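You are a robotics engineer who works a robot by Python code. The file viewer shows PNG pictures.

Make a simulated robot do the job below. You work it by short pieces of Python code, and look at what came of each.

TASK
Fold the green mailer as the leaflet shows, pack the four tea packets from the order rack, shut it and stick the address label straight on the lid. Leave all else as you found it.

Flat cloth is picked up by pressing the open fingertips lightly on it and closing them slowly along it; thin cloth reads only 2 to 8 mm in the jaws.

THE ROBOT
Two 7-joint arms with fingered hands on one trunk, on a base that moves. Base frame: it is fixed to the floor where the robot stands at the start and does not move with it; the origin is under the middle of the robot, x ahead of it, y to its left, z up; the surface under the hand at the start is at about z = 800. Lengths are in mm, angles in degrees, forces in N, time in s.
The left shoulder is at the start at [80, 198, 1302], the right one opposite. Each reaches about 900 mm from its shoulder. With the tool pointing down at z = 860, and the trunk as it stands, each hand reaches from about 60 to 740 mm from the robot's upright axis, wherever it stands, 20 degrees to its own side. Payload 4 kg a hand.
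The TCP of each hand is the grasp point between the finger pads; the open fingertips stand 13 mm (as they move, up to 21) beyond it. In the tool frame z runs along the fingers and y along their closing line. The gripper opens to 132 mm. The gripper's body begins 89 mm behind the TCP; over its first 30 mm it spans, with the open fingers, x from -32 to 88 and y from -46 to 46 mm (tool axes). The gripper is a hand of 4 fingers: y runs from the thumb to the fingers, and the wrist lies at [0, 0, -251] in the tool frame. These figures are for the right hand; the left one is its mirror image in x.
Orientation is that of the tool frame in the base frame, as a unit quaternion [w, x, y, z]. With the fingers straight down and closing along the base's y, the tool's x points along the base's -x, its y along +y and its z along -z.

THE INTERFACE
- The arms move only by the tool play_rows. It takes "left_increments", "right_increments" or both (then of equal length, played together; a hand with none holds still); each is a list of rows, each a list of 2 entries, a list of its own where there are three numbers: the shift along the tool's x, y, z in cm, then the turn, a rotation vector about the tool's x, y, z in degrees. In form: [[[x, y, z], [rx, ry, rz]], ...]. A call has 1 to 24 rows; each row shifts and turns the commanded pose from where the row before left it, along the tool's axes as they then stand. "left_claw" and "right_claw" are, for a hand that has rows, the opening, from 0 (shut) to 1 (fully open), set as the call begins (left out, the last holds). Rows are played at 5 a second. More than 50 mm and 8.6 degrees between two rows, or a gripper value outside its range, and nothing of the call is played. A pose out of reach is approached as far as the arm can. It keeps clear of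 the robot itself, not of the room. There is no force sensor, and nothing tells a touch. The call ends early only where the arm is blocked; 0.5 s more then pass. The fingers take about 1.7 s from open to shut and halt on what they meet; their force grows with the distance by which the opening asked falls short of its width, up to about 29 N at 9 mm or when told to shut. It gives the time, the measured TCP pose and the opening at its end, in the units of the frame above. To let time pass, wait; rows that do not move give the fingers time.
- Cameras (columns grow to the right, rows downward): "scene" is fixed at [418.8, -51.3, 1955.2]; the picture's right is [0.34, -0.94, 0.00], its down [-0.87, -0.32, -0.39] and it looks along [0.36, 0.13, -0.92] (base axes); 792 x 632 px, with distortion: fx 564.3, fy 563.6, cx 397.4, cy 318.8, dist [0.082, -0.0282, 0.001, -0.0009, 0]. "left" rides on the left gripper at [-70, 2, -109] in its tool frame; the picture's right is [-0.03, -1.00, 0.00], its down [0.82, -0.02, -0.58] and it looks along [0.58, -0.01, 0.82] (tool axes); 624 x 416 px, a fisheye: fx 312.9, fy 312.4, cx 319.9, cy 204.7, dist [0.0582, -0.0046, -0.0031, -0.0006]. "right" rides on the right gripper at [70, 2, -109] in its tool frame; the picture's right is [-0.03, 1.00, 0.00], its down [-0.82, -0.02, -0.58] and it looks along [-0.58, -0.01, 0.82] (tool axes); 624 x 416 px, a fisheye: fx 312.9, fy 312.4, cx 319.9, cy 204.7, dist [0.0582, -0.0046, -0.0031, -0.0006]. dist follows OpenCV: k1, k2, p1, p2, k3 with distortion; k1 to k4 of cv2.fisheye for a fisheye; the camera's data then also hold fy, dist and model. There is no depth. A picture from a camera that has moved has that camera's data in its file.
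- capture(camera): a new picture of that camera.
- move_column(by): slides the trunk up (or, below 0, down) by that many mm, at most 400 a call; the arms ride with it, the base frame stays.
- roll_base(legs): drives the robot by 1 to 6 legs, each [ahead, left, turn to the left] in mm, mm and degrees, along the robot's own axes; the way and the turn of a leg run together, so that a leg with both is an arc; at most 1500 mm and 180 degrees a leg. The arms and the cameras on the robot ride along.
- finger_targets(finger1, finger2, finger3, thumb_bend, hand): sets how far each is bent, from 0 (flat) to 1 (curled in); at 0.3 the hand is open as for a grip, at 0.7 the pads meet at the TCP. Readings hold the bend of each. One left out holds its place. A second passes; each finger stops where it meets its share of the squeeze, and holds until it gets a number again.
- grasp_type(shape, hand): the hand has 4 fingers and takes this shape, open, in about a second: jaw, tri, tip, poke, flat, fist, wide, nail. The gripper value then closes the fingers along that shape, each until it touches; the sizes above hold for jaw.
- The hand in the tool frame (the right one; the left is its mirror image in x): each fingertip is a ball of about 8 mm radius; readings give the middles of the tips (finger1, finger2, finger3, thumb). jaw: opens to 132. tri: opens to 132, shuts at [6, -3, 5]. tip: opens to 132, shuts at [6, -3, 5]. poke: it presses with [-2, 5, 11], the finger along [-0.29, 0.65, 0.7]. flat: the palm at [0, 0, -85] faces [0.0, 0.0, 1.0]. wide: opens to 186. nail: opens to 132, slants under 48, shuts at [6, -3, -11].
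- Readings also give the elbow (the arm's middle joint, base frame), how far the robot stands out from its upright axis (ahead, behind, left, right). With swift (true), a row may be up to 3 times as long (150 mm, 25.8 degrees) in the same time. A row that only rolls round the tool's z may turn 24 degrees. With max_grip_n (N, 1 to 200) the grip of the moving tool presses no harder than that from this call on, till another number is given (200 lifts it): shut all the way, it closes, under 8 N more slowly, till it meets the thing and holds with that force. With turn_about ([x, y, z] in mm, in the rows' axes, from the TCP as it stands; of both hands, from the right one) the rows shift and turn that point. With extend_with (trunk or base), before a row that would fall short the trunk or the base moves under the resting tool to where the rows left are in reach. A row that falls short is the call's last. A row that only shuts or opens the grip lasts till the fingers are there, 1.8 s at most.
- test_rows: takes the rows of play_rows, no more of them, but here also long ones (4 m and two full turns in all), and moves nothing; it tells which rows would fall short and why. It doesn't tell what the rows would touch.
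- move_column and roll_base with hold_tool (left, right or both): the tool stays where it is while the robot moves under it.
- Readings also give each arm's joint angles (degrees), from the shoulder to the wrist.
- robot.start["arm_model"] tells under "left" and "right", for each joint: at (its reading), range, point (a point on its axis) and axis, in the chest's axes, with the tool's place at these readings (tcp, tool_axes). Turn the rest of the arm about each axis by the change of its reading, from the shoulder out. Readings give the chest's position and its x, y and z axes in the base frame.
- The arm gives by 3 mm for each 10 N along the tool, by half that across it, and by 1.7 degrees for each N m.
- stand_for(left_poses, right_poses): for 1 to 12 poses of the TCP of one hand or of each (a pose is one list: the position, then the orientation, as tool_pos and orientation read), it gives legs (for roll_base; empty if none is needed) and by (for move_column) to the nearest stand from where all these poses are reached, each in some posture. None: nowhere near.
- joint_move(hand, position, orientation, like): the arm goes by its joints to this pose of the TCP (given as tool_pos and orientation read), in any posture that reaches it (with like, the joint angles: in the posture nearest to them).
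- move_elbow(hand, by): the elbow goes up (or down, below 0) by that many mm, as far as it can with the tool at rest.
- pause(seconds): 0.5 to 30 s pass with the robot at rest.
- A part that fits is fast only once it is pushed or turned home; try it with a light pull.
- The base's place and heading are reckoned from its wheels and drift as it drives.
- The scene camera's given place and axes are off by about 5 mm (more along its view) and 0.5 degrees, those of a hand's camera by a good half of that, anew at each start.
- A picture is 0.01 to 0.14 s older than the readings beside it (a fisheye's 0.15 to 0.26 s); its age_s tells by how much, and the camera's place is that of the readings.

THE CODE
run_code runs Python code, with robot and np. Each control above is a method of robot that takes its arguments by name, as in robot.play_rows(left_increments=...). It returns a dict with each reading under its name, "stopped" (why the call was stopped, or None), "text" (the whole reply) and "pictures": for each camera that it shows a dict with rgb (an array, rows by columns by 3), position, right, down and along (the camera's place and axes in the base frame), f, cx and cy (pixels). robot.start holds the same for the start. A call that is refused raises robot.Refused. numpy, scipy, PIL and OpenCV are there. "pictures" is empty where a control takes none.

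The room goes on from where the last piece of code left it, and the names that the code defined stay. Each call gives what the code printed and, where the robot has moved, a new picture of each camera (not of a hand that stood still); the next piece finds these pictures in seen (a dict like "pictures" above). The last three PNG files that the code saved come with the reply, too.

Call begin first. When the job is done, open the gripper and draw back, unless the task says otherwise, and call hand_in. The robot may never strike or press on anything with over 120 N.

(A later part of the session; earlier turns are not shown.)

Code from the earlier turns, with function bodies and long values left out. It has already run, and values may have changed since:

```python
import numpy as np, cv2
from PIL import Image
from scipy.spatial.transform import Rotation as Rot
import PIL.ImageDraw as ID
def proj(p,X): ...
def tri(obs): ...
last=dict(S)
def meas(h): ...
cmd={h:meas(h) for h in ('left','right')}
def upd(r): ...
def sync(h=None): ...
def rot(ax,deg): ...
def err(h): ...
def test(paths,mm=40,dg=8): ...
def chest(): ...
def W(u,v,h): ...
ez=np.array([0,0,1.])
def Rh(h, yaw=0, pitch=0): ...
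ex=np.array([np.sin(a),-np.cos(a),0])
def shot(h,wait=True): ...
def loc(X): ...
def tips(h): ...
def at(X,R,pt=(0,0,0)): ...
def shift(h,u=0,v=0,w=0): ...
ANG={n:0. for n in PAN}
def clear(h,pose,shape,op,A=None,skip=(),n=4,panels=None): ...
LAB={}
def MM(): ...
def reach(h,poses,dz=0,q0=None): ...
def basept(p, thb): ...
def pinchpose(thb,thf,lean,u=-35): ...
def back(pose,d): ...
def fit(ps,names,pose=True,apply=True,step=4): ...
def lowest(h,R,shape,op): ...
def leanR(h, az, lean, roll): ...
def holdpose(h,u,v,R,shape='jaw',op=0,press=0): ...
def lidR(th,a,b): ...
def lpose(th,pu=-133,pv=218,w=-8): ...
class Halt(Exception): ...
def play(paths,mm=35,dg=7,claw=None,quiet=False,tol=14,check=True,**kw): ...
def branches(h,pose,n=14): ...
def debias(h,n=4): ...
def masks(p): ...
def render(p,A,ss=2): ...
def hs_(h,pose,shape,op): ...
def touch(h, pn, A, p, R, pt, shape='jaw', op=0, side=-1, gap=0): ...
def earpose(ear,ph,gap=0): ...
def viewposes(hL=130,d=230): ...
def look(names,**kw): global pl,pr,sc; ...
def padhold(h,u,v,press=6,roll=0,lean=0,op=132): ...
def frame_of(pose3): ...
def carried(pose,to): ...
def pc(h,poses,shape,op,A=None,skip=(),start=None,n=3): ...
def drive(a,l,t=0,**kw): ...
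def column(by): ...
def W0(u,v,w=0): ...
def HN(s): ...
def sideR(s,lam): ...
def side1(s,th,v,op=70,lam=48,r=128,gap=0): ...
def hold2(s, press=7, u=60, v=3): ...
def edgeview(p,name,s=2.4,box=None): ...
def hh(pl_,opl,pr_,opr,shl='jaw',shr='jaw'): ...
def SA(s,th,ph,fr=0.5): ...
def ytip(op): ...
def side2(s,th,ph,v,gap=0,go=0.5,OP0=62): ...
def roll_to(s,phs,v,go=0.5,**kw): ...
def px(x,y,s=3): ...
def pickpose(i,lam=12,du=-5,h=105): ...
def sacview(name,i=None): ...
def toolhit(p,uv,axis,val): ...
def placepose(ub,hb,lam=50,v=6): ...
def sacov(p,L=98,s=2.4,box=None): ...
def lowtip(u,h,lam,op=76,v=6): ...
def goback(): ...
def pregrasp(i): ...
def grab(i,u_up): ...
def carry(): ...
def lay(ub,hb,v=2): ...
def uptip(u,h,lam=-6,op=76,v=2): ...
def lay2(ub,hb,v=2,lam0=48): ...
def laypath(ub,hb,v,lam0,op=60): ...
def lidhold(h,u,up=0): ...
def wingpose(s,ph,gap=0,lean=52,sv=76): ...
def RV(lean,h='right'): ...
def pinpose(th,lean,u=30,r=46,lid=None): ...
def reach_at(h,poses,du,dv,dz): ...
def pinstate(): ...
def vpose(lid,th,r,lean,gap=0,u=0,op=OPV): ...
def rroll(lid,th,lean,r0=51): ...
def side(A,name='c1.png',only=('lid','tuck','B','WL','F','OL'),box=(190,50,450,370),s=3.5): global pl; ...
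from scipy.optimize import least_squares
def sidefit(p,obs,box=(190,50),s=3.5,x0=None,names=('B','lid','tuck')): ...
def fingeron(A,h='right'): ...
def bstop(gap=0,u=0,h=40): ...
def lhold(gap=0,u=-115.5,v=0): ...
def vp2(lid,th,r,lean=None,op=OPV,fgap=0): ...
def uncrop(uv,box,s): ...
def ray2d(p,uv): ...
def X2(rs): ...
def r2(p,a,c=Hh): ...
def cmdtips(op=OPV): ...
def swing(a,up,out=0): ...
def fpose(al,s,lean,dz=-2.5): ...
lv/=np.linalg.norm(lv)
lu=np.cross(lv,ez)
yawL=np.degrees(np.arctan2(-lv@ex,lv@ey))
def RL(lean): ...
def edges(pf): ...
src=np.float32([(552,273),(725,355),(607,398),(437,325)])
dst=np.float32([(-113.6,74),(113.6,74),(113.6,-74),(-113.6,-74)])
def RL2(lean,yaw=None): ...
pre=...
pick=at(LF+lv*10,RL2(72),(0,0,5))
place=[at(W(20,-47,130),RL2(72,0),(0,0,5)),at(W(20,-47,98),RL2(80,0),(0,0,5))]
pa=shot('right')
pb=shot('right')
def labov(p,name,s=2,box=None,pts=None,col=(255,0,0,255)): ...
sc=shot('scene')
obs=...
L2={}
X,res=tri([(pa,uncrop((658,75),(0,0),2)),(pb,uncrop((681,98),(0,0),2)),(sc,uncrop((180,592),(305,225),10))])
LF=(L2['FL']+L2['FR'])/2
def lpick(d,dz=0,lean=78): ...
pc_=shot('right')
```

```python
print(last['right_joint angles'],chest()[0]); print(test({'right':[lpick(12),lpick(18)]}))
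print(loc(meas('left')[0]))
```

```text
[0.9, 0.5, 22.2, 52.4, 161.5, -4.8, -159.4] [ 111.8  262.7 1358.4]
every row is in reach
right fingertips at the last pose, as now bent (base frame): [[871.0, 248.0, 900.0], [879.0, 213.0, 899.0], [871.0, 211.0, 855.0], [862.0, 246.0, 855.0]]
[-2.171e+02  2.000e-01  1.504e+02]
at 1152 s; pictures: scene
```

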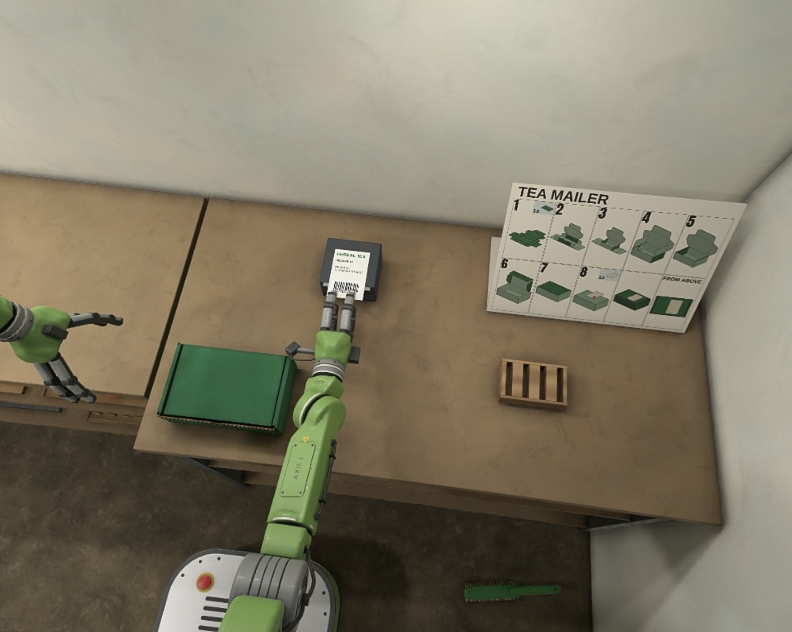

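```python
play({'right':[lpick(-30,6,76),lpick(-55,25,66),lpick(-70,90,55)]},mm=8,dg=2)
print(last['right_joint angles'],chest()[0])
play({'left':[shift('left',0,0,70)]},mm=20)
for dz in (0,-60,-110):
    print(dz,reach_at('right',[lpick(-40,15,70),lpick(12,0,74),lpick(12,50,74),at(W(20,-47,115),RL2(72,0),(0,0,5))],0,0,dz))
```

```text
right err (array([ -7.7,  -3.4, -11.3]), array([0. , 0.2, 0.2])) [1.2, -39.1, 97.7, 26.4, 12.0, -34.2, 4.9]
Traceback (most recent call last):
  File "code198", line 1, in <module>
    play({'right':[lpick(-30,6,76),lpick(-55,25,66),lpick(-70,90,55)]},mm=8,dg=2)
    ~~~~^^^^^^^^^^^^^^^^^^^^^^^^^^^^^^^^^^^^^^^^^^^^^^^^^^^^^^^^^^^^^^^^^^^^^^^^^
  File "code55", line 23, in play
    raise Halt(r['text'][:500])
Halt: time: 1157.8
left_tool_pos: [561.6, 585.6, 950.2]
left_orientation: [0.109, 0.774, -0.609, 0.134]
left_opening: 131.5
left_shape: jaw
left_bend: [0.3, 0.3, 0.3, 0.3]
left_fingertips: [[-18.0, 74.2, 5.3], [18.3, 73.7, 4.9], [18.0, -74.6, 4.7], [-18.7, -74.0, 5.7]]
left_joint angles: [13.3, -10.3, 80.0, 32.0, 68.8, -132.5, -139.3]
left_elbow: [253.7, 529.3, 1168.7]
right_tool_pos: [778.1, 206.4, 957.2]
right_orientation: [0.285, 0.55, 0.697, 0.362]
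right_opening: 29.2
right_shape: jaw
right_bend:
at 1158 s; pictures: scene, right
```

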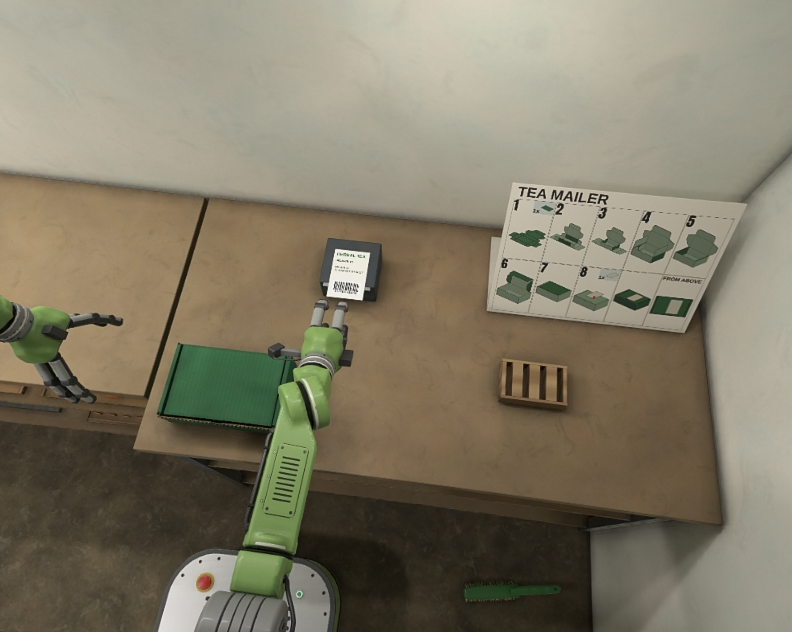

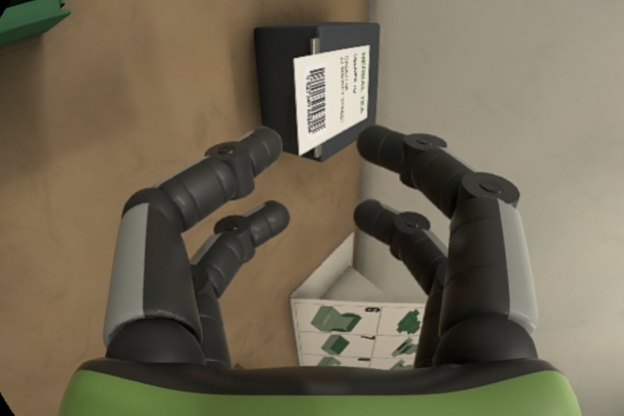

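```python
sync(); debias('right',2)
play({'left':[shift('left',0,0,70)]},mm=20)
print(chest()[0])
for dz in (0,-60,-110,-160):
    print(dz,reach_at('right',[lpick(-40,15,70),lpick(12,0,74),lpick(12,50,74),at(W(20,-47,115),RL2(72,0),(0,0,5))],0,0,dz))
```

```text
debias right [1.2 1.1 4.1] [1.1 0.1 3.7]
left at [-216.3    1.1  220.2] err [0.9 1.3 0. ] [0.1 0.1 0.1] open 131.5
[ 110.8  263.8 1362.2]
0 [(0.3, [0, -17, 61, 29, 10, -3, -9]), (0.3, [0, 10, 15, 51, 15, -2, -15]), (0.2, [0, -1, 36, 47, 6, -9, -2]), (0.0, [-49, -30, 24, 94, -53, -60, 94])]
-60 [(0.0, [0, -26, 78, 27, 6, -10, -1]), (0.3, [0, -7, 57, 26, 10, -3, -9]), (0.0, [0, -13, 73, 22, 6, -8, -3]), (0.0, [-50, -50, 59, 81, -51, -61, 92])]
-110 [(0.0, [0, -31, 86, 30, 6, -18, 2]), (0.1, [0, -13, 72, 22, 6, -8, -2]), (0.0, [0, -17, 81, 24, 6, -15, 1]), (0.2, [-50, -61, 75, 79, -48, -62, 89])]
-160 [(0.0, [0, -33, 88, 40, 8, -28, 6]), (0.1, [0, -17, 76, 31, 6, -18, 2]), (0.0, [0, -19, 83, 32, 8, -26, 5]), (0.0, [-50, -59, 73, 89, -40, -68, 80])]
at 1161 s; pictures: scene, right, left
```

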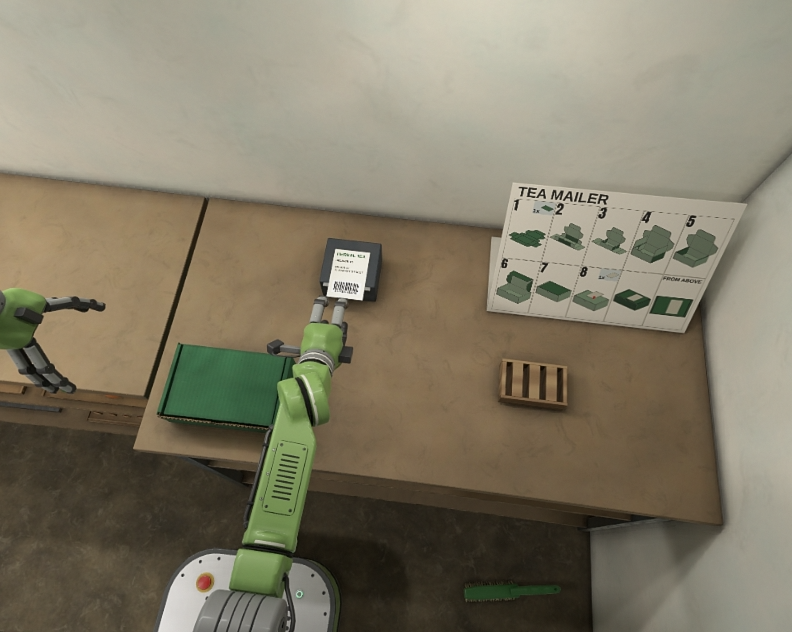

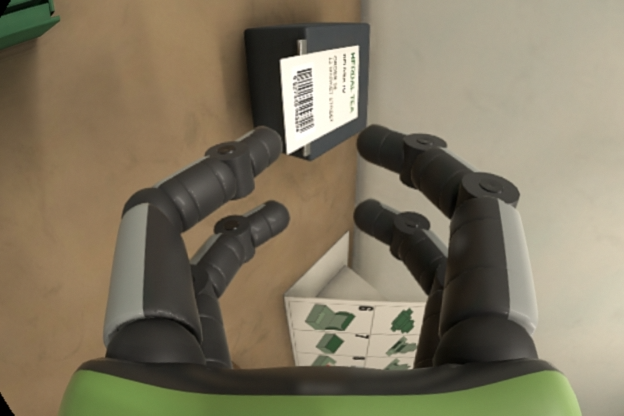

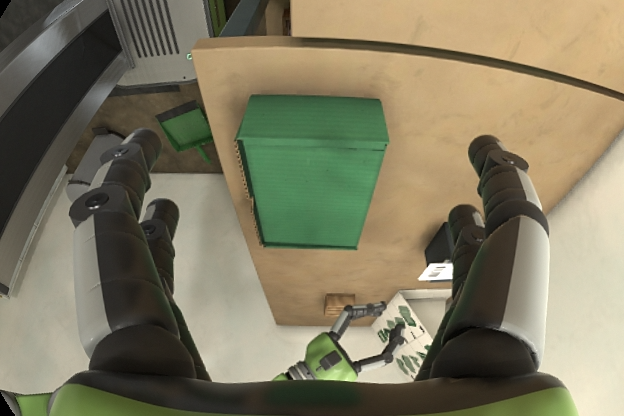

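```python
for k in range(2):
    up={'right':[(W(198,110,245),RL2(62))],'left':[(W(-225,0,240),cmd['left'][1])]}
    play(up,mm=15,tol=20)
    upd(robot.move_column(by=-80)); upd(robot.pause(seconds=0.5)); sync()
    print(chest()[0],loc(meas('right')[0]),loc(meas('left')[0]),last['right_joint angles'],last['left_joint angles'])
for h in ('left','right'): debias(h,2)
print(test({'right':[lpick(-50,25,70),lpick(-20,3,76),lpick(12,0,76)]}))
print(reach('right',[lpick(-50,25,70),lpick(-20,3,76),lpick(12,0,76)]))
```

```text
right at [198.2 114.5 260.1] err [ 0.2  4.6 15.1] [-0.2 -1.   0.3] open 29.2
left at [-223.1    0.6  241.6] err [1.9 0.6 1.6] [ 0.1  0.1 -0. ] open 131.5
[ 110.   262.4 1278.2] [199.6 114.  181.2] [-223.9   -0.8  160.7] [1.0, -49.8, 95.9, 54.5, 13.5, -43.0, 8.1] [14.2, -7.7, 95.1, 21.2, 79.3, -145.8, -127.8]
Traceback (most recent call last):
  File "code200", line 3, in <module>
    play(up,mm=15,tol=20)
    ~~~~^^^^^^^^^^^^^^^^^
  File "code55", line 9, in play
    if 'short' in t: raise Halt('NOT PLAYED: '+t[:700])
                     ^^^^^^^^^^^^^^^^^^^^^^^^^^^^^^^^^^
Halt: NOT PLAYED: left hand would fall short: row 6 (row 6: joint 3, 6 at its end (1 is at the shoulder); short by 11.0 mm and 0.0 degrees; the last pose is in reach with the trunk moved by 50.0 mm; with extend_with the robot looks for a place from which the rows are in reach)
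left fingertips at the last pose, as now bent (base frame): [[485.0, 591.0, 1029.0], [493.0, 558.0, 1041.0], [637.0, 593.0, 1041.0], [629.0, 627.0, 1029.0]]
right fingertips at the last pose, as now bent (base frame): [[768.0, 226.0, 1054.0], [776.0, 191.0, 1054.0], [756.0, 186.0, 1013.0], [746.0, 222.0, 1014.0]]
at 1165 s; pictures: scene, right, left
```

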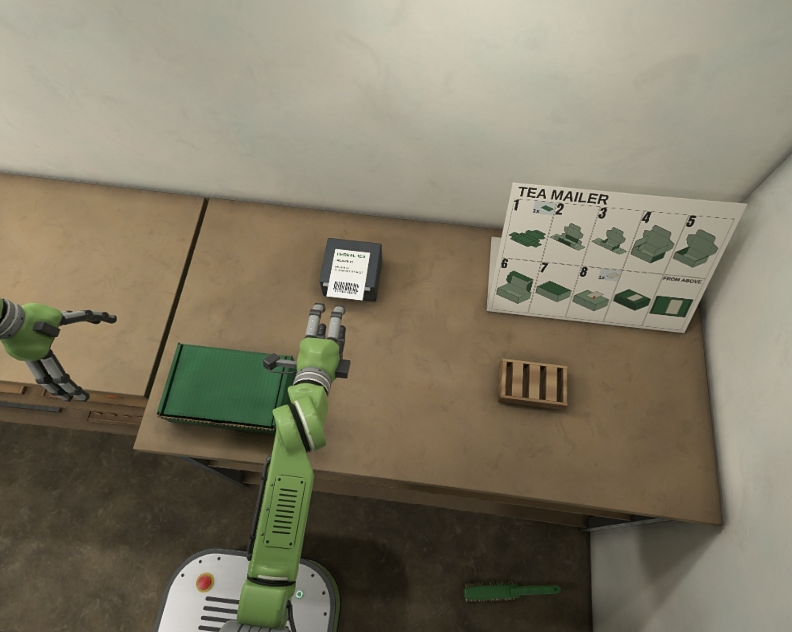

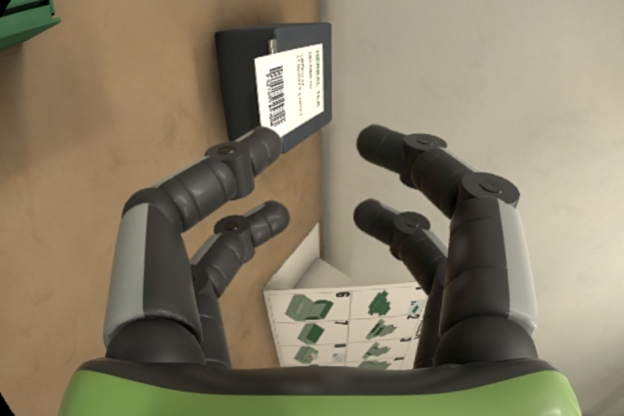

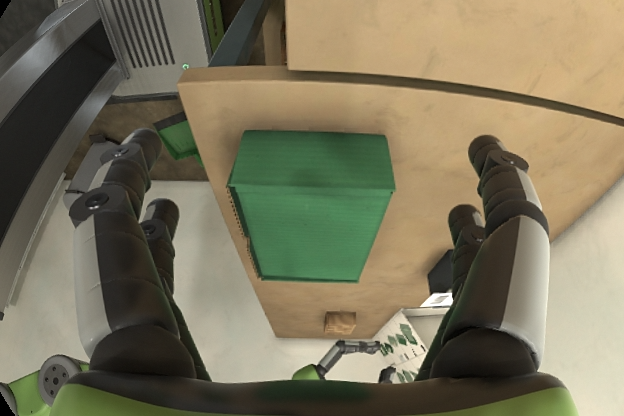

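```python
play({'right':[(W(198,110,245),RL2(62))],'left':[(W(-230,0,195),leanR('left',180,30,-90))]},mm=15,tol=20)
upd(robot.move_column(by=-75)); upd(robot.pause(seconds=0.5)); sync()
print(chest()[0],loc(meas('right')[0]),loc(meas('left')[0]),last['right_joint angles'],last['left_joint angles'])
for h in ('left','right'): debias(h,4)
print(test({'right':[lpick(-50,25,70),lpick(-20,3,76),lpick(12,0,76)]}))
print(reach('right',[lpick(-50,25,70),lpick(-20,3,76),lpick(12,0,76)]))
```

```text
right at [196.3 106.7 236.2] err [-1.7 -3.2 -8.8] [ 0.1 -0.3 -0.3] open 29.2
left at [-228.5   -2.9  182.6] err [  1.5  -2.9 -12.4] [-0.8  1.2  0. ] open 131.5
[ 108.4  261.4 1185.6] [197.1 105.8 160.7] [-230.7   -0.7  116.5] [0.5, -45.0, 92.4, 69.0, 17.7, -62.5, 16.1] [19.7, 0.0, 97.6, 11.4, 98.9, -156.1, -120.4]
debias left [0.1 0.1 0.9] [0.4 0.1 2.6]
debias right [1.  0.6 0. ] [1.2 0.4 0.4]
every row is in reach
right fingertips at the last pose, as now bent (base frame): [[870.0, 249.0, 899.0], [879.0, 214.0, 898.0], [869.0, 211.0, 854.0], [859.0, 247.0, 854.0]]
[(0.2, [0, -30, 77, 60, 12, -44, 10]), (0.0, [0, -22, 69, 55, 9, -29, 6]), (0.0, [0, -14, 65, 49, 8, -27, 5])]
at 1177 s; pictures: scene, right, left
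```

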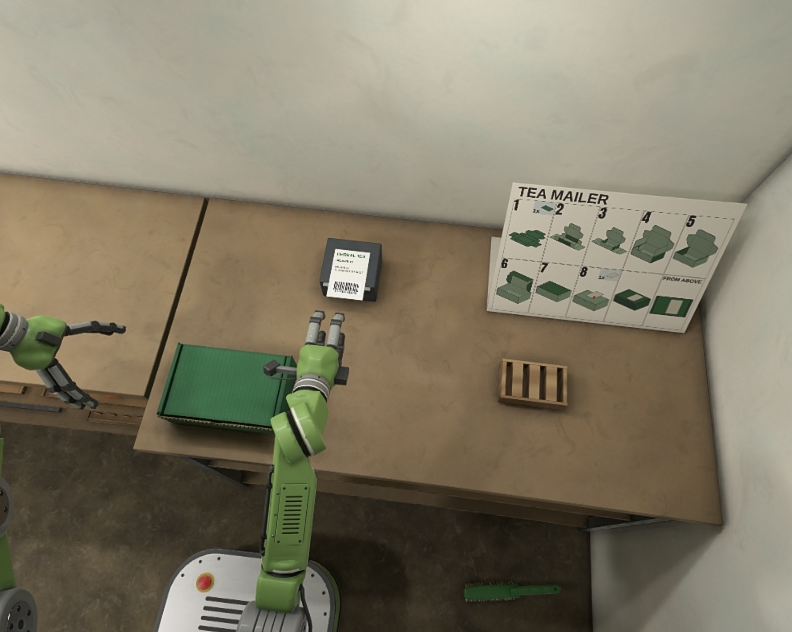

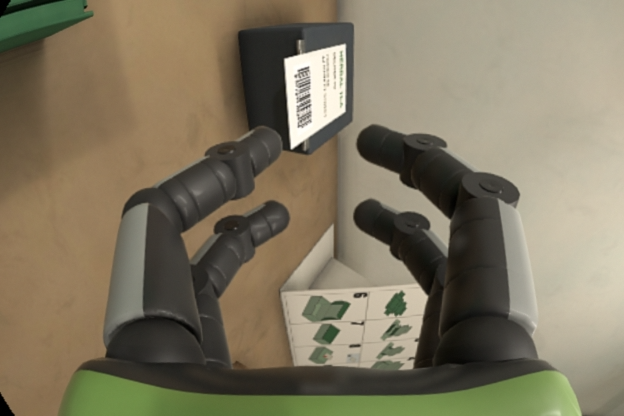

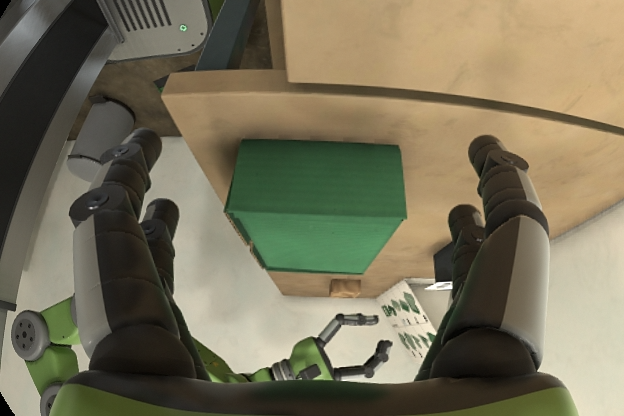

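```python
play({'right':[lpick(-55,25,72),lpick(-28,3,80)]},mm=10,dg=3)
debias('right',2)
play({'right':[lpick(-5,0,80),lpick(11,0,80)]},mm=5)
print(last['right_joint angles']); print(tips('right'))
pc_=shot('right'); labov(pc_,'c1.png',s=3,box=(170,40,470,330),pts=[L2[k] for k in ('FL','FR','BR','BL')])
```

```text
right at [198.5 176.4  78.9] err [ 0.2 -0.9 -0.6] [-0.1  0.4  0.4] open 29.2
debias right [-0.9  0.3  0.6] [0.1 0.2 0.9]
right at [197.8 216.5  76.5] err [-0.1  0.2  0. ] [ 0.1 -0.3 -0.2] open 29.2
[0.6, -16.8, 63.1, 52.1, 8.0, -20.2, 2.2]
[[179.7 225.4  98.2]
 [215.5 225.9  97.9]
 [215.2 218.8  52.9]
 [179.2 218.1  53.1]]
at 1184 s; pictures: scene, right, c1.png
```

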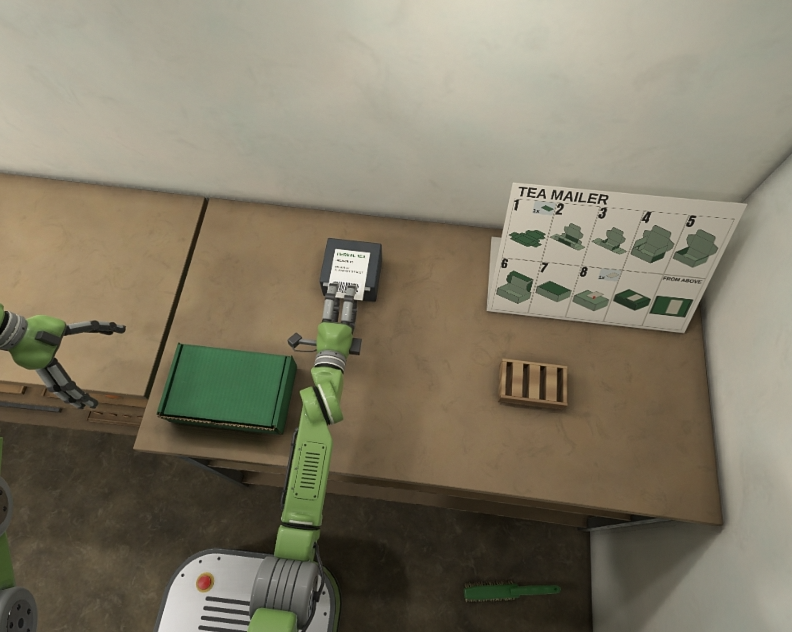

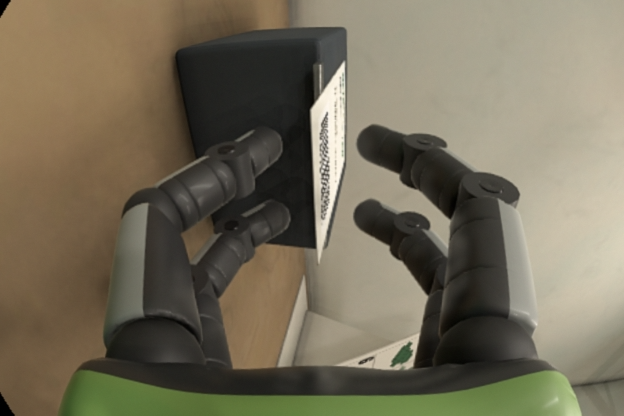

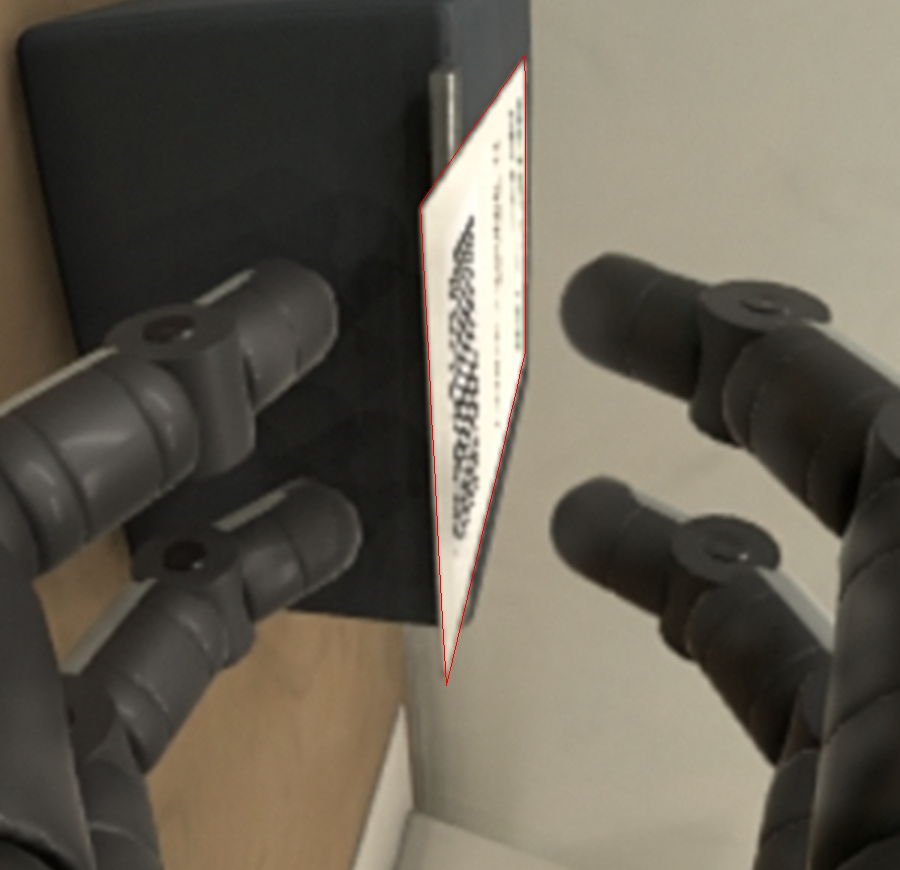

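```python
play({'right':[lpick(11,0.5,80)]},claw={'right':0},max_grip_n=7,quiet=True)
upd(robot.pause(seconds=1.5))
print(tips('right'),last['right_opening'],err('right'))
pc_=shot('right'); labov(pc_,'c1.png',s=3,box=(170,20,470,330),pts=[L2[k] for k in ('FL','FR','BR','BL')])
```

```text
[[180.6 222.7  83.3]
 [216.2 222.8  83. ]
 [215.9 220.8  71.5]
 [179.7 220.1  72. ]] 0.0 (array([ 0.2,  0. , -0.1]), array([ 0.2, -0.2, -0.3]))
at 1188 s; pictures: scene, right, c1.png
```

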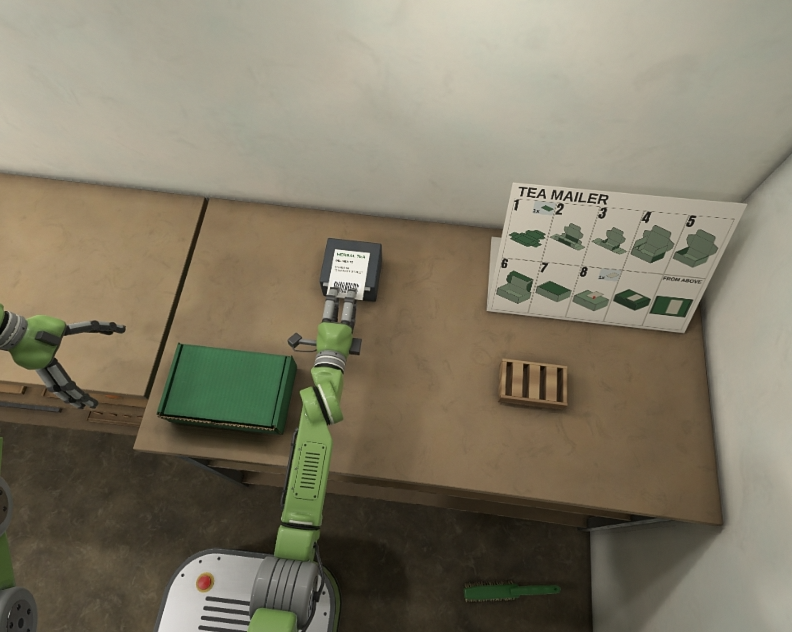

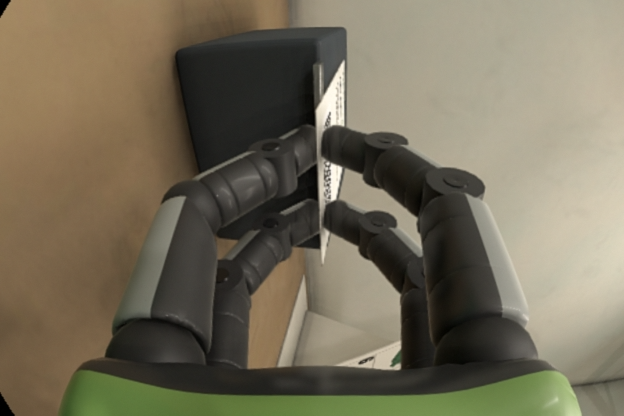

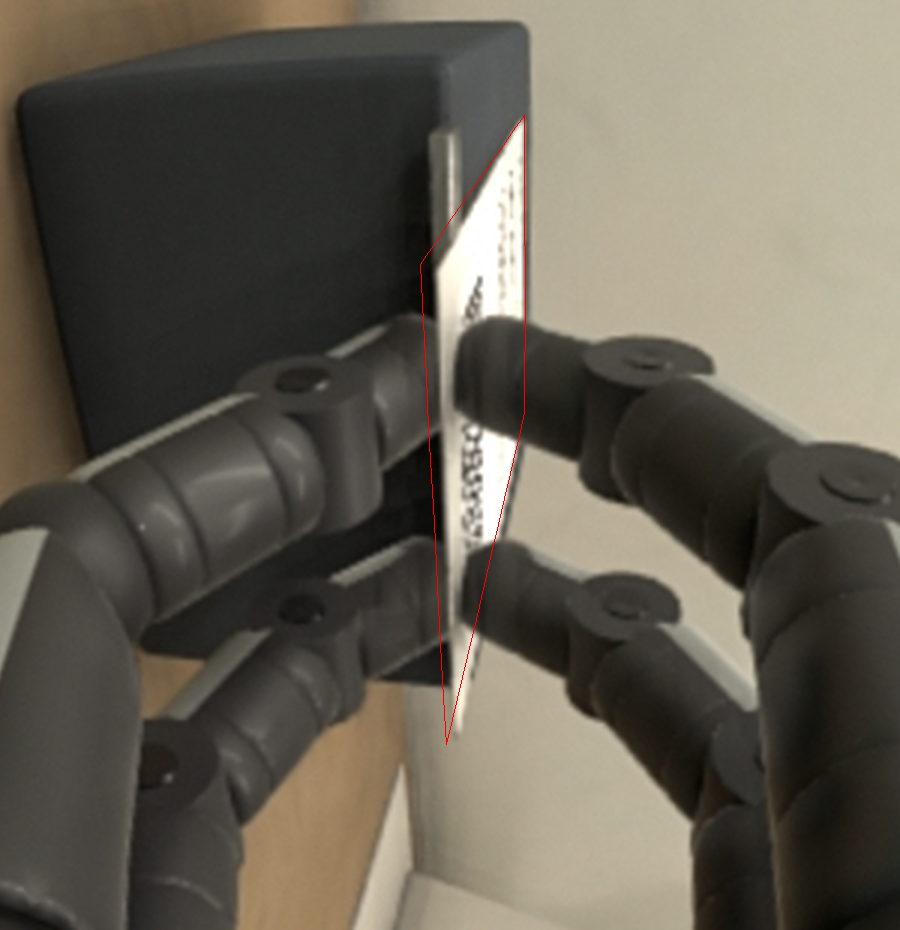

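```python
play({'right':[lpick(9,5,80),lpick(4,15,80)]},mm=2.5)
print(tips('right'))
pc_=shot('right'); labov(pc_,'c1.png',s=3,box=(170,10,470,330),pts=[L2[k] for k in ('FL','FR','BR','BL')])
sc=shot('scene'); labov(sc,'c2.png',s=8,box=(300,225,410,335),pts=[L2[k] for k in ('FL','FR','BR','BL')])
```

```text
right at [197.3 209.2  91.6] err [-0.6  0.   0.1] [ 0.1 -0.3 -0.2] open 0.0
[[180.  215.5  97.9]
 [215.6 215.6  97.7]
 [215.3 213.6  86.3]
 [179.2 212.8  86.6]]
at 1190 s; pictures: scene, right, c1.png, c2.png
```

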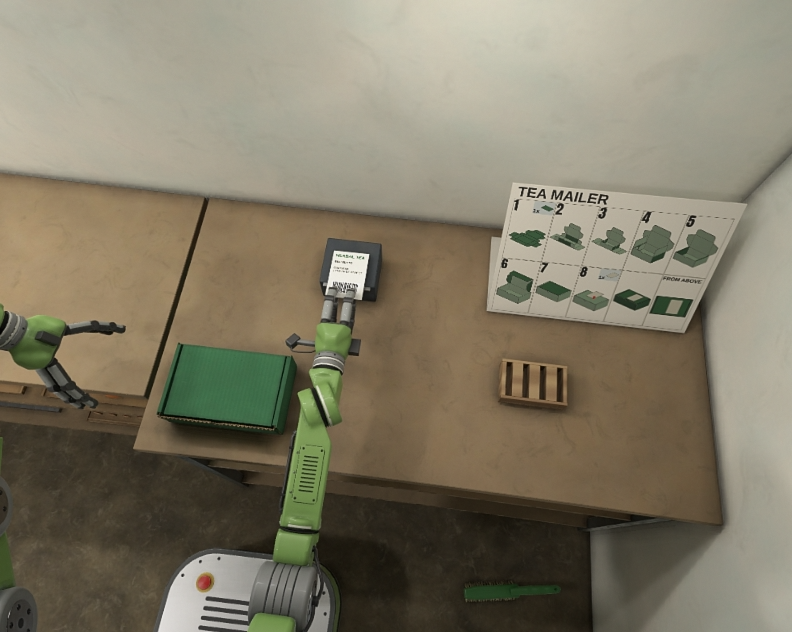

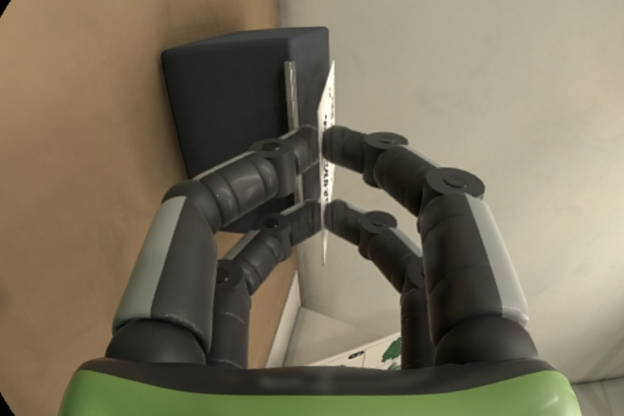

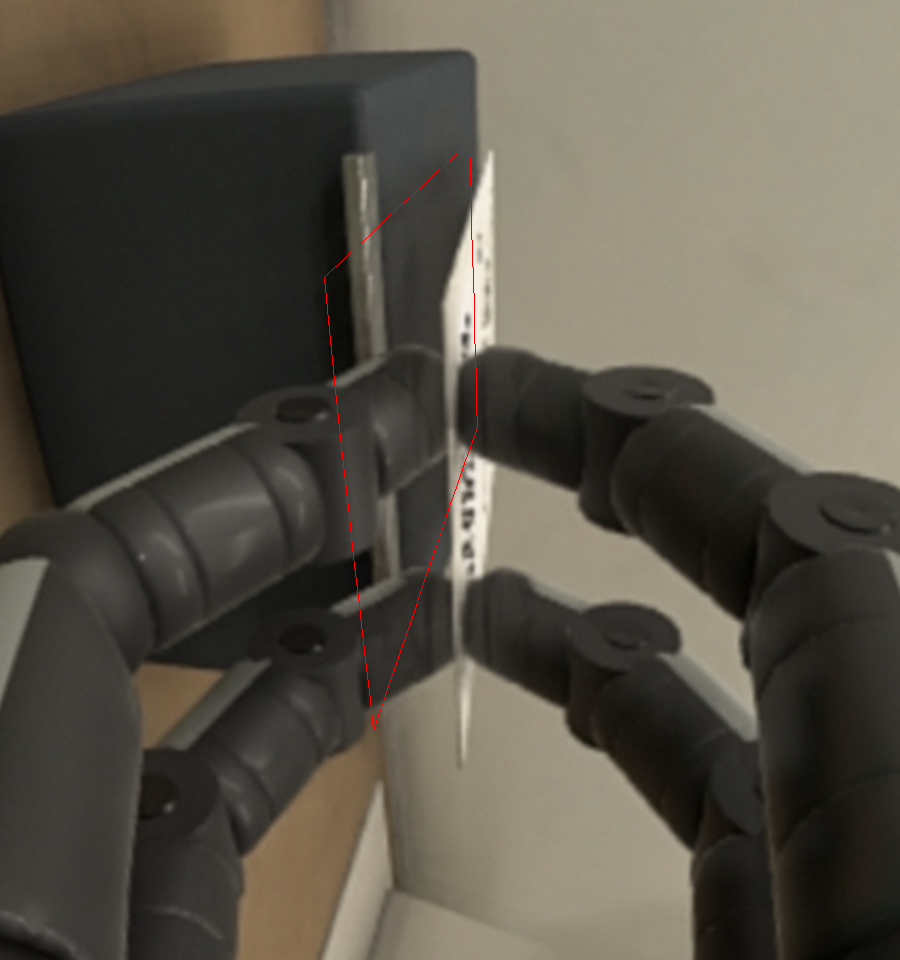

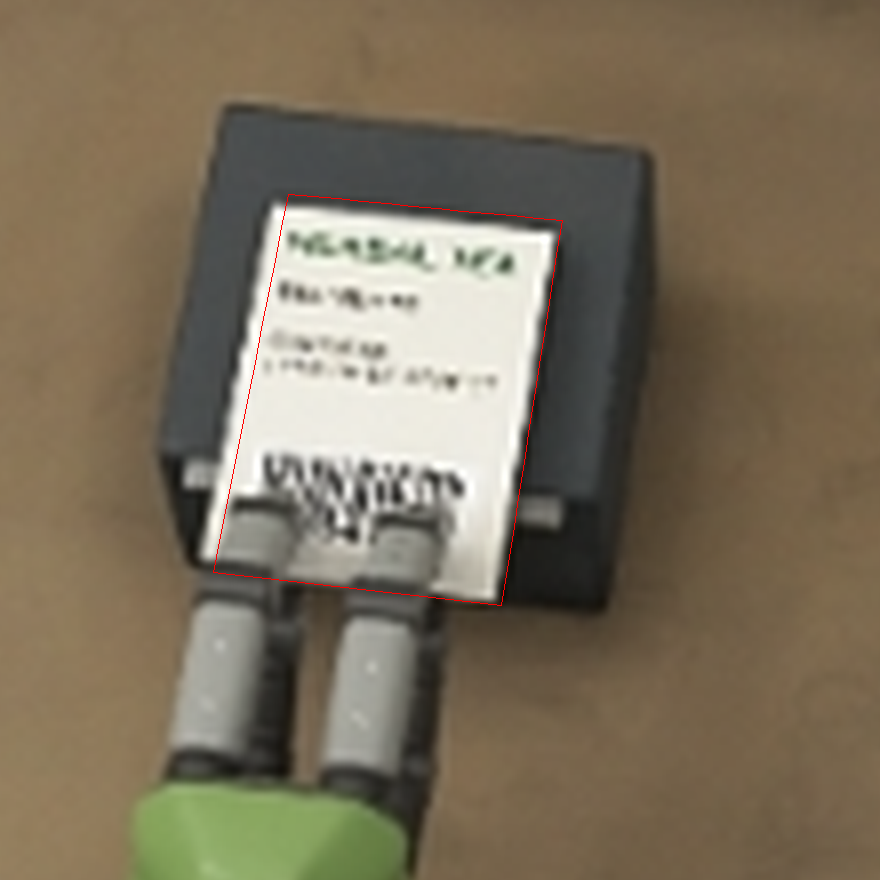

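```python
play({'right':[lpick(-5,45,80),lpick(-40,70,78)]},mm=6)
p1=shot('right')
upd(robot.move_column(by=165)); upd(robot.pause(seconds=1)); sync()
print(chest()[0],loc(meas('right')[0]),loc(meas('left')[0]),last['right_joint angles'],last['left_joint angles'])
p2=shot('right')
Image.fromarray(np.hstack([np.array(Image.fromarray(p['rgb']).crop((250,30,400,300)).resize((600,1080),Image.LANCZOS)) for p in (p1,p2)])).save('c1.png')
```

```text
right at [198.6 164.6 147.3] err [ 0.3 -0.6  0.6] [ 0.3 -0.4 -0.2] open 0.0
[ 110.   263.8 1337.6] [198.3 166.5 310.7] [-228.8   -0.9  274.6] [0.8, -33.2, 78.0, 64.0, 11.0, -34.5, 7.0] [19.8, 1.3, 97.9, 10.0, 103.3, -160.5, -115.7]
at 1198 s; pictures: scene, right, left, c1.png
```

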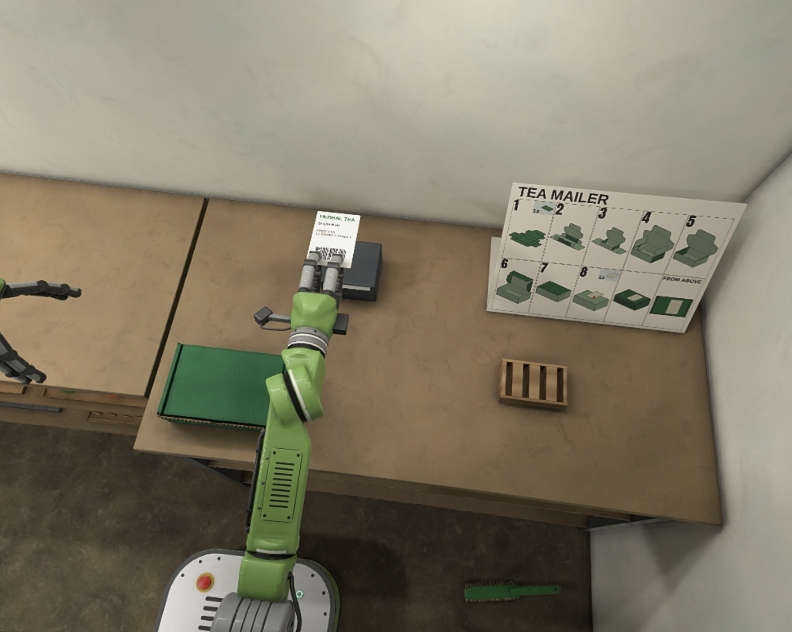

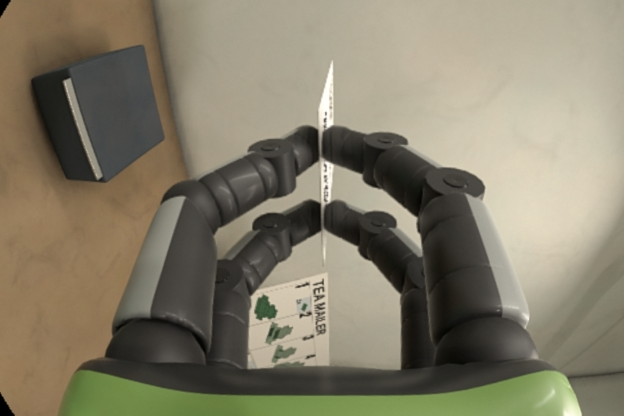

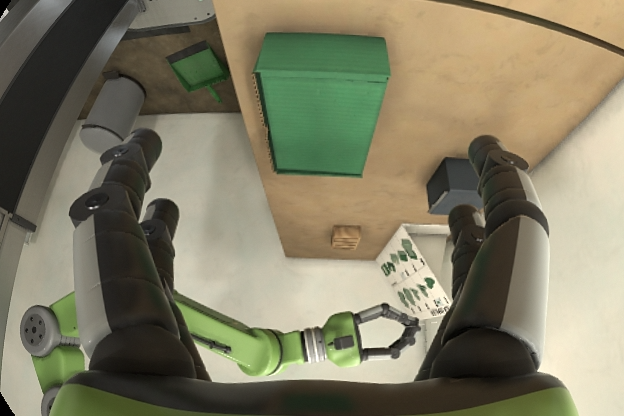

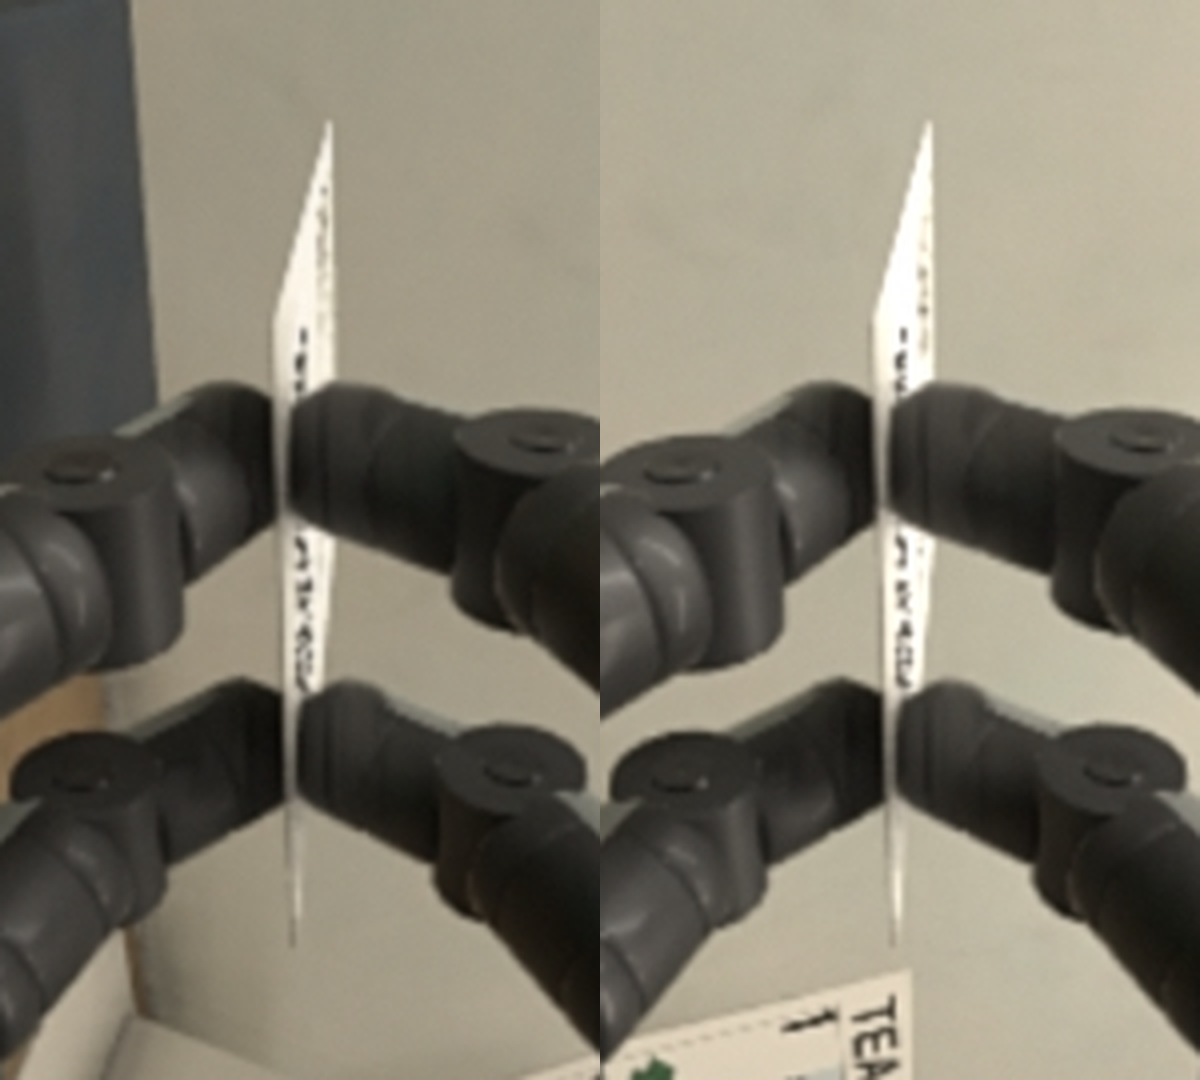

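```python
for h in ('left','right'): debias(h,2)
sc=shot('scene'); p2=shot('right')
LW,LL=75.5,114.8
LC={'FL':(-LW/2,-LL/2,0),'FR':(LW/2,-LL/2,0),'BR':(LW/2,LL/2,0),'BL':(-LW/2,LL/2,0)}
# first guess from the pick
Pp,Rp_=lpick(11,0.5,80); Rl0=np.stack([lu,lv,ez],1); Cl0=LF+lv*LL/2
TL=[Rp_.T@(Cl0-Pp),Rp_.T@Rl0]
def labpts(pose,T=None):
    T=T or TL; return [pose[0]+pose[1]@(T[0]+T[1]@np.array(LC[k])) for k in ('FL','FR','BR','BL')]
labov(sc,'c1.png',s=10,box=(295,200,375,285),pts=labpts(meas('right')))
labov(p2,'c2.png',s=4,box=(250,30,400,300),pts=labpts(meas('right')))
```

```text
debias left [-1.4  0.  -1.3] [1.4 0.1 2.2]
debias right [0.1 0.  1. ] [0.  1.  0.3]
at 1201 s; pictures: scene, c1.png, c2.png
```

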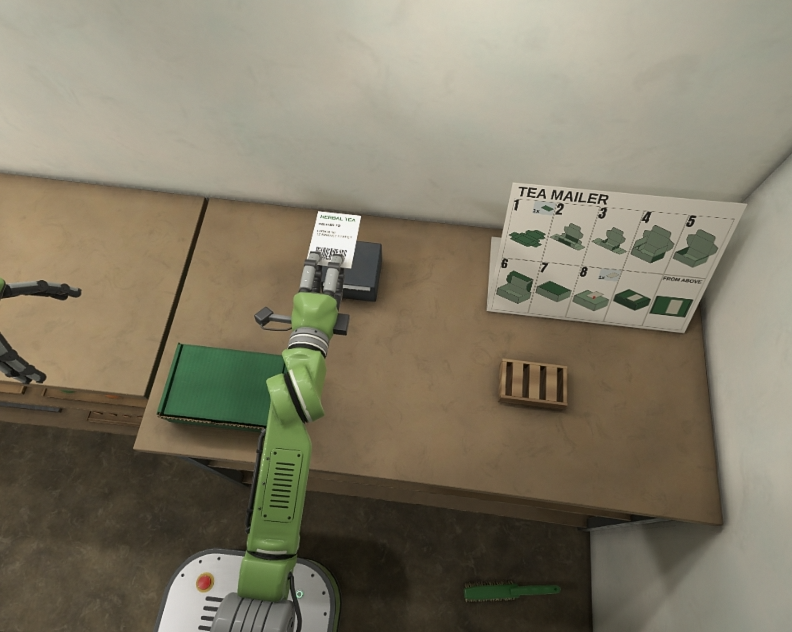

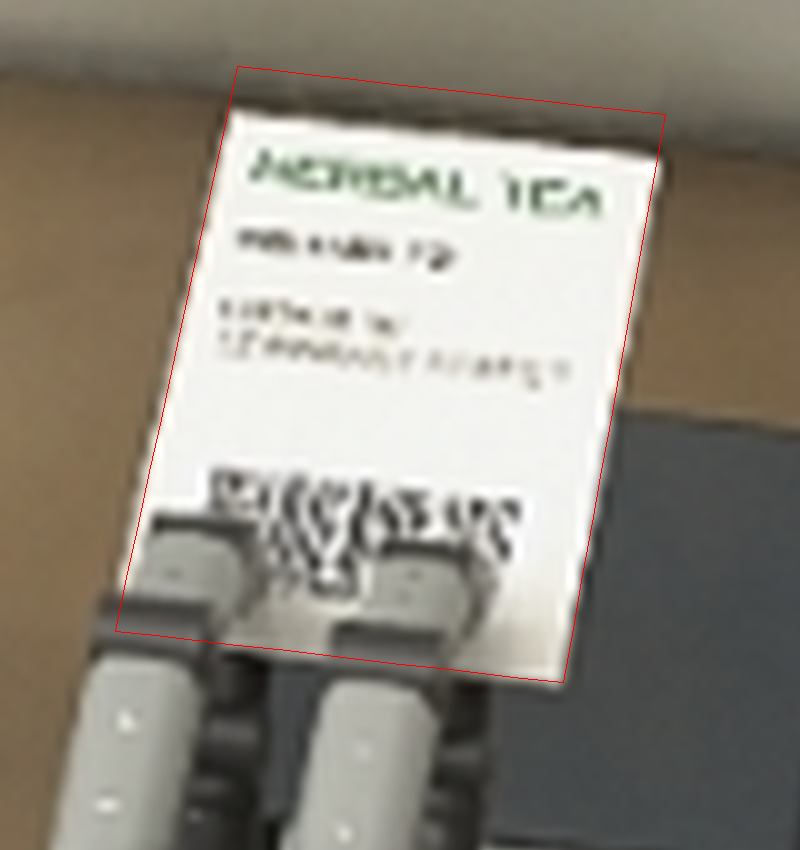

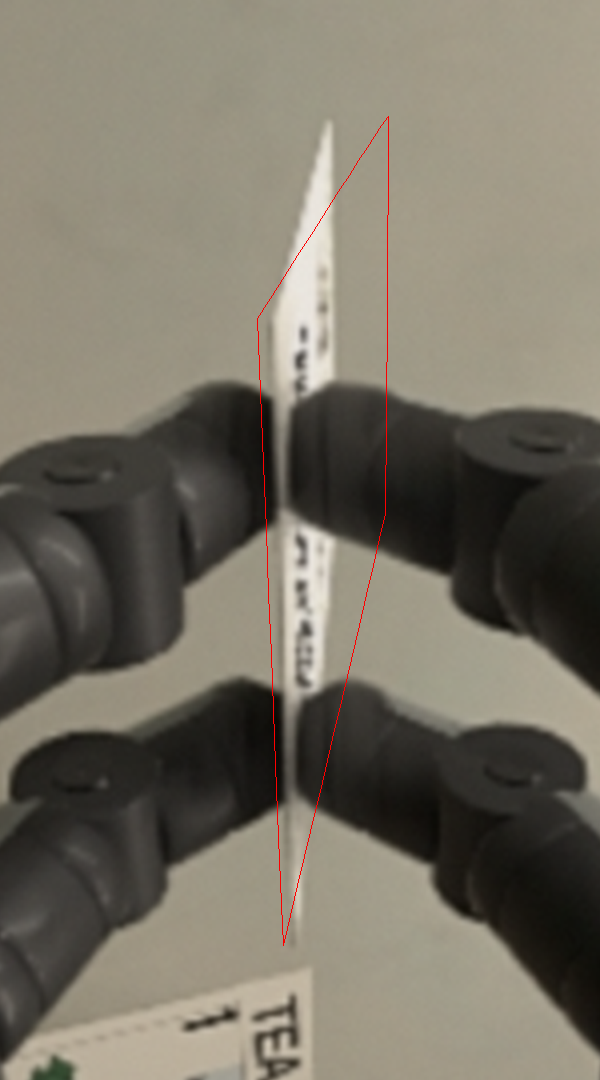

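```python
def fitlab(obs,pose,T0):
    def mk(x): return [T0[0]+x[:3],Rot.from_rotvec(np.radians(x[3:])).as_matrix()@T0[1]]
    def f(x):
        P=dict(zip(('FL','FR','BR','BL'),labpts(pose,mk(x))))
        return np.concatenate([(proj(p,P[k])[0]-uv)*w for p,k,uv,w in obs]+[x*0.05])
    o=least_squares(f,np.zeros(6)); print('x',o.x.round(2),'res',o.fun[:-6].round(1)); return mk(o.x)
ob=[(p2,'FL',uncrop((274,320),(250,30),4),1),(p2,'BL',uncrop((330,119),(250,30),4),1),(p2,'FR',uncrop((294,947),(250,30),4),1),
    (sc,'BL',uncrop((228,109),(295,200),10),.7),(sc,'BR',uncrop((663,157),(295,200),10),.7),(sc,'FR',uncrop((565,686),(295,200),10),.7)]
TL=fitlab(ob,meas('right'),TL)
print('centre in tool',TL[0].round(1),'axes',TL[1].round(3))
UT=20.0
def lidz(v): return 73.6-(70-v)*np.tan(np.radians(0.9))
def labpose(tilt,gap,u=None,vc=0.0,yaw=0):
    # hand pose that puts the label's far edge 'gap' over the lid, label tilted (near end up)
    Rl=rot(ez,yaw)@rot(ex,-tilt)@MM(); far=W(UT if u is None else u,vc+LL/2,lidz(vc+LL/2)+gap)
    C=far-Rl[:,1]*LL/2; R=Rl@TL[1].T; return (C-R@TL[0],R)
ANG['B']=91.5; ANG['lid']=89.5; ANG['F']=86.5
for t in (14,16,18,20): p=labpose(t,0); print(t,loc(p[0]),np.degrees(np.arccos(-p[1][2,2])).round(1),clear('right',p,'jaw',0,n=3))
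pth=[(W(150,90,270),RL2(72)),(W(70,0,210),labpose(18,0)[1]),labpose(18,28)]
print(test({'right':pth+[labpose(18,0)]})); print(reach('right',pth+[labpose(18,0)]))
LVv=(W(-95,20,195),leanR('left',180,12,-90)); print(test({'left':[(W(-200,0,215),leanR('left',180,25,-90)),LVv]}),hh(LVv,132,labpose(18,28),0))
```

```text
x [-0.05 -4.26  0.17  5.61 -0.03  0.1 ] res [ 0.  -0.1 -0.1 -0.6 -0.1  0.4  1.1 -0.4  0.3 -0.3 -0.2 -0.4]
centre in tool [-0.1  3.3 50.9] axes [[-1.    -0.001 -0.002]
 [-0.002  0.077  0.997]
 [-0.001  0.997 -0.077]]
14 [ 20.  -47.7 100.2] 71.6 [(-2.2, 'f3b-F'), (0.0, 'thb-lid'), (0.1, 'f3b-lid')]
16 [ 20.  -46.7 103.9] 69.6 [(2.4, 'f3b-F'), (4.4, 'thb-lid'), (4.5, 'f3b-lid')]
18 [ 20.  -45.6 107.5] 67.6 [(7.1, 'f3b-F'), (8.8, 'thb-lid'), (8.9, 'f3b-lid')]
20 [ 20.  -44.3 111.1] 65.6 [(11.7, 'f3b-F'), (13.2, 'f3b-lid'), (13.2, 'thb-lid')]
every row is in reach
right fingertips at the last pose, as now bent (base frame): [[571.0, 362.0, 911.0], [579.0, 327.0, 911.0], [574.0, 326.0, 900.0], [566.0, 362.0, 900.0]]
[(0.0, [-9, -48, 81, 72, -5, -40, 25]), (0.3, [-31, -57, 74, 82, -31, -51, 61]), (0.0, [-47, -51, 63, 77, -46, -59, 87]), (0.0, [-47, -48, 59, 74, -49, -57, 91])]
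every row is in reach
left fingertips at the last pose, as now bent (base frame): [[537.0, 474.0, 995.0], [545.0, 440.0, 1002.0], [689.0, 472.0, 1007.0], [681.0, 507.0, 1000.0]] (61.8, 'f2tip', 'f1a')
at 1201 s; pictures: scene
```

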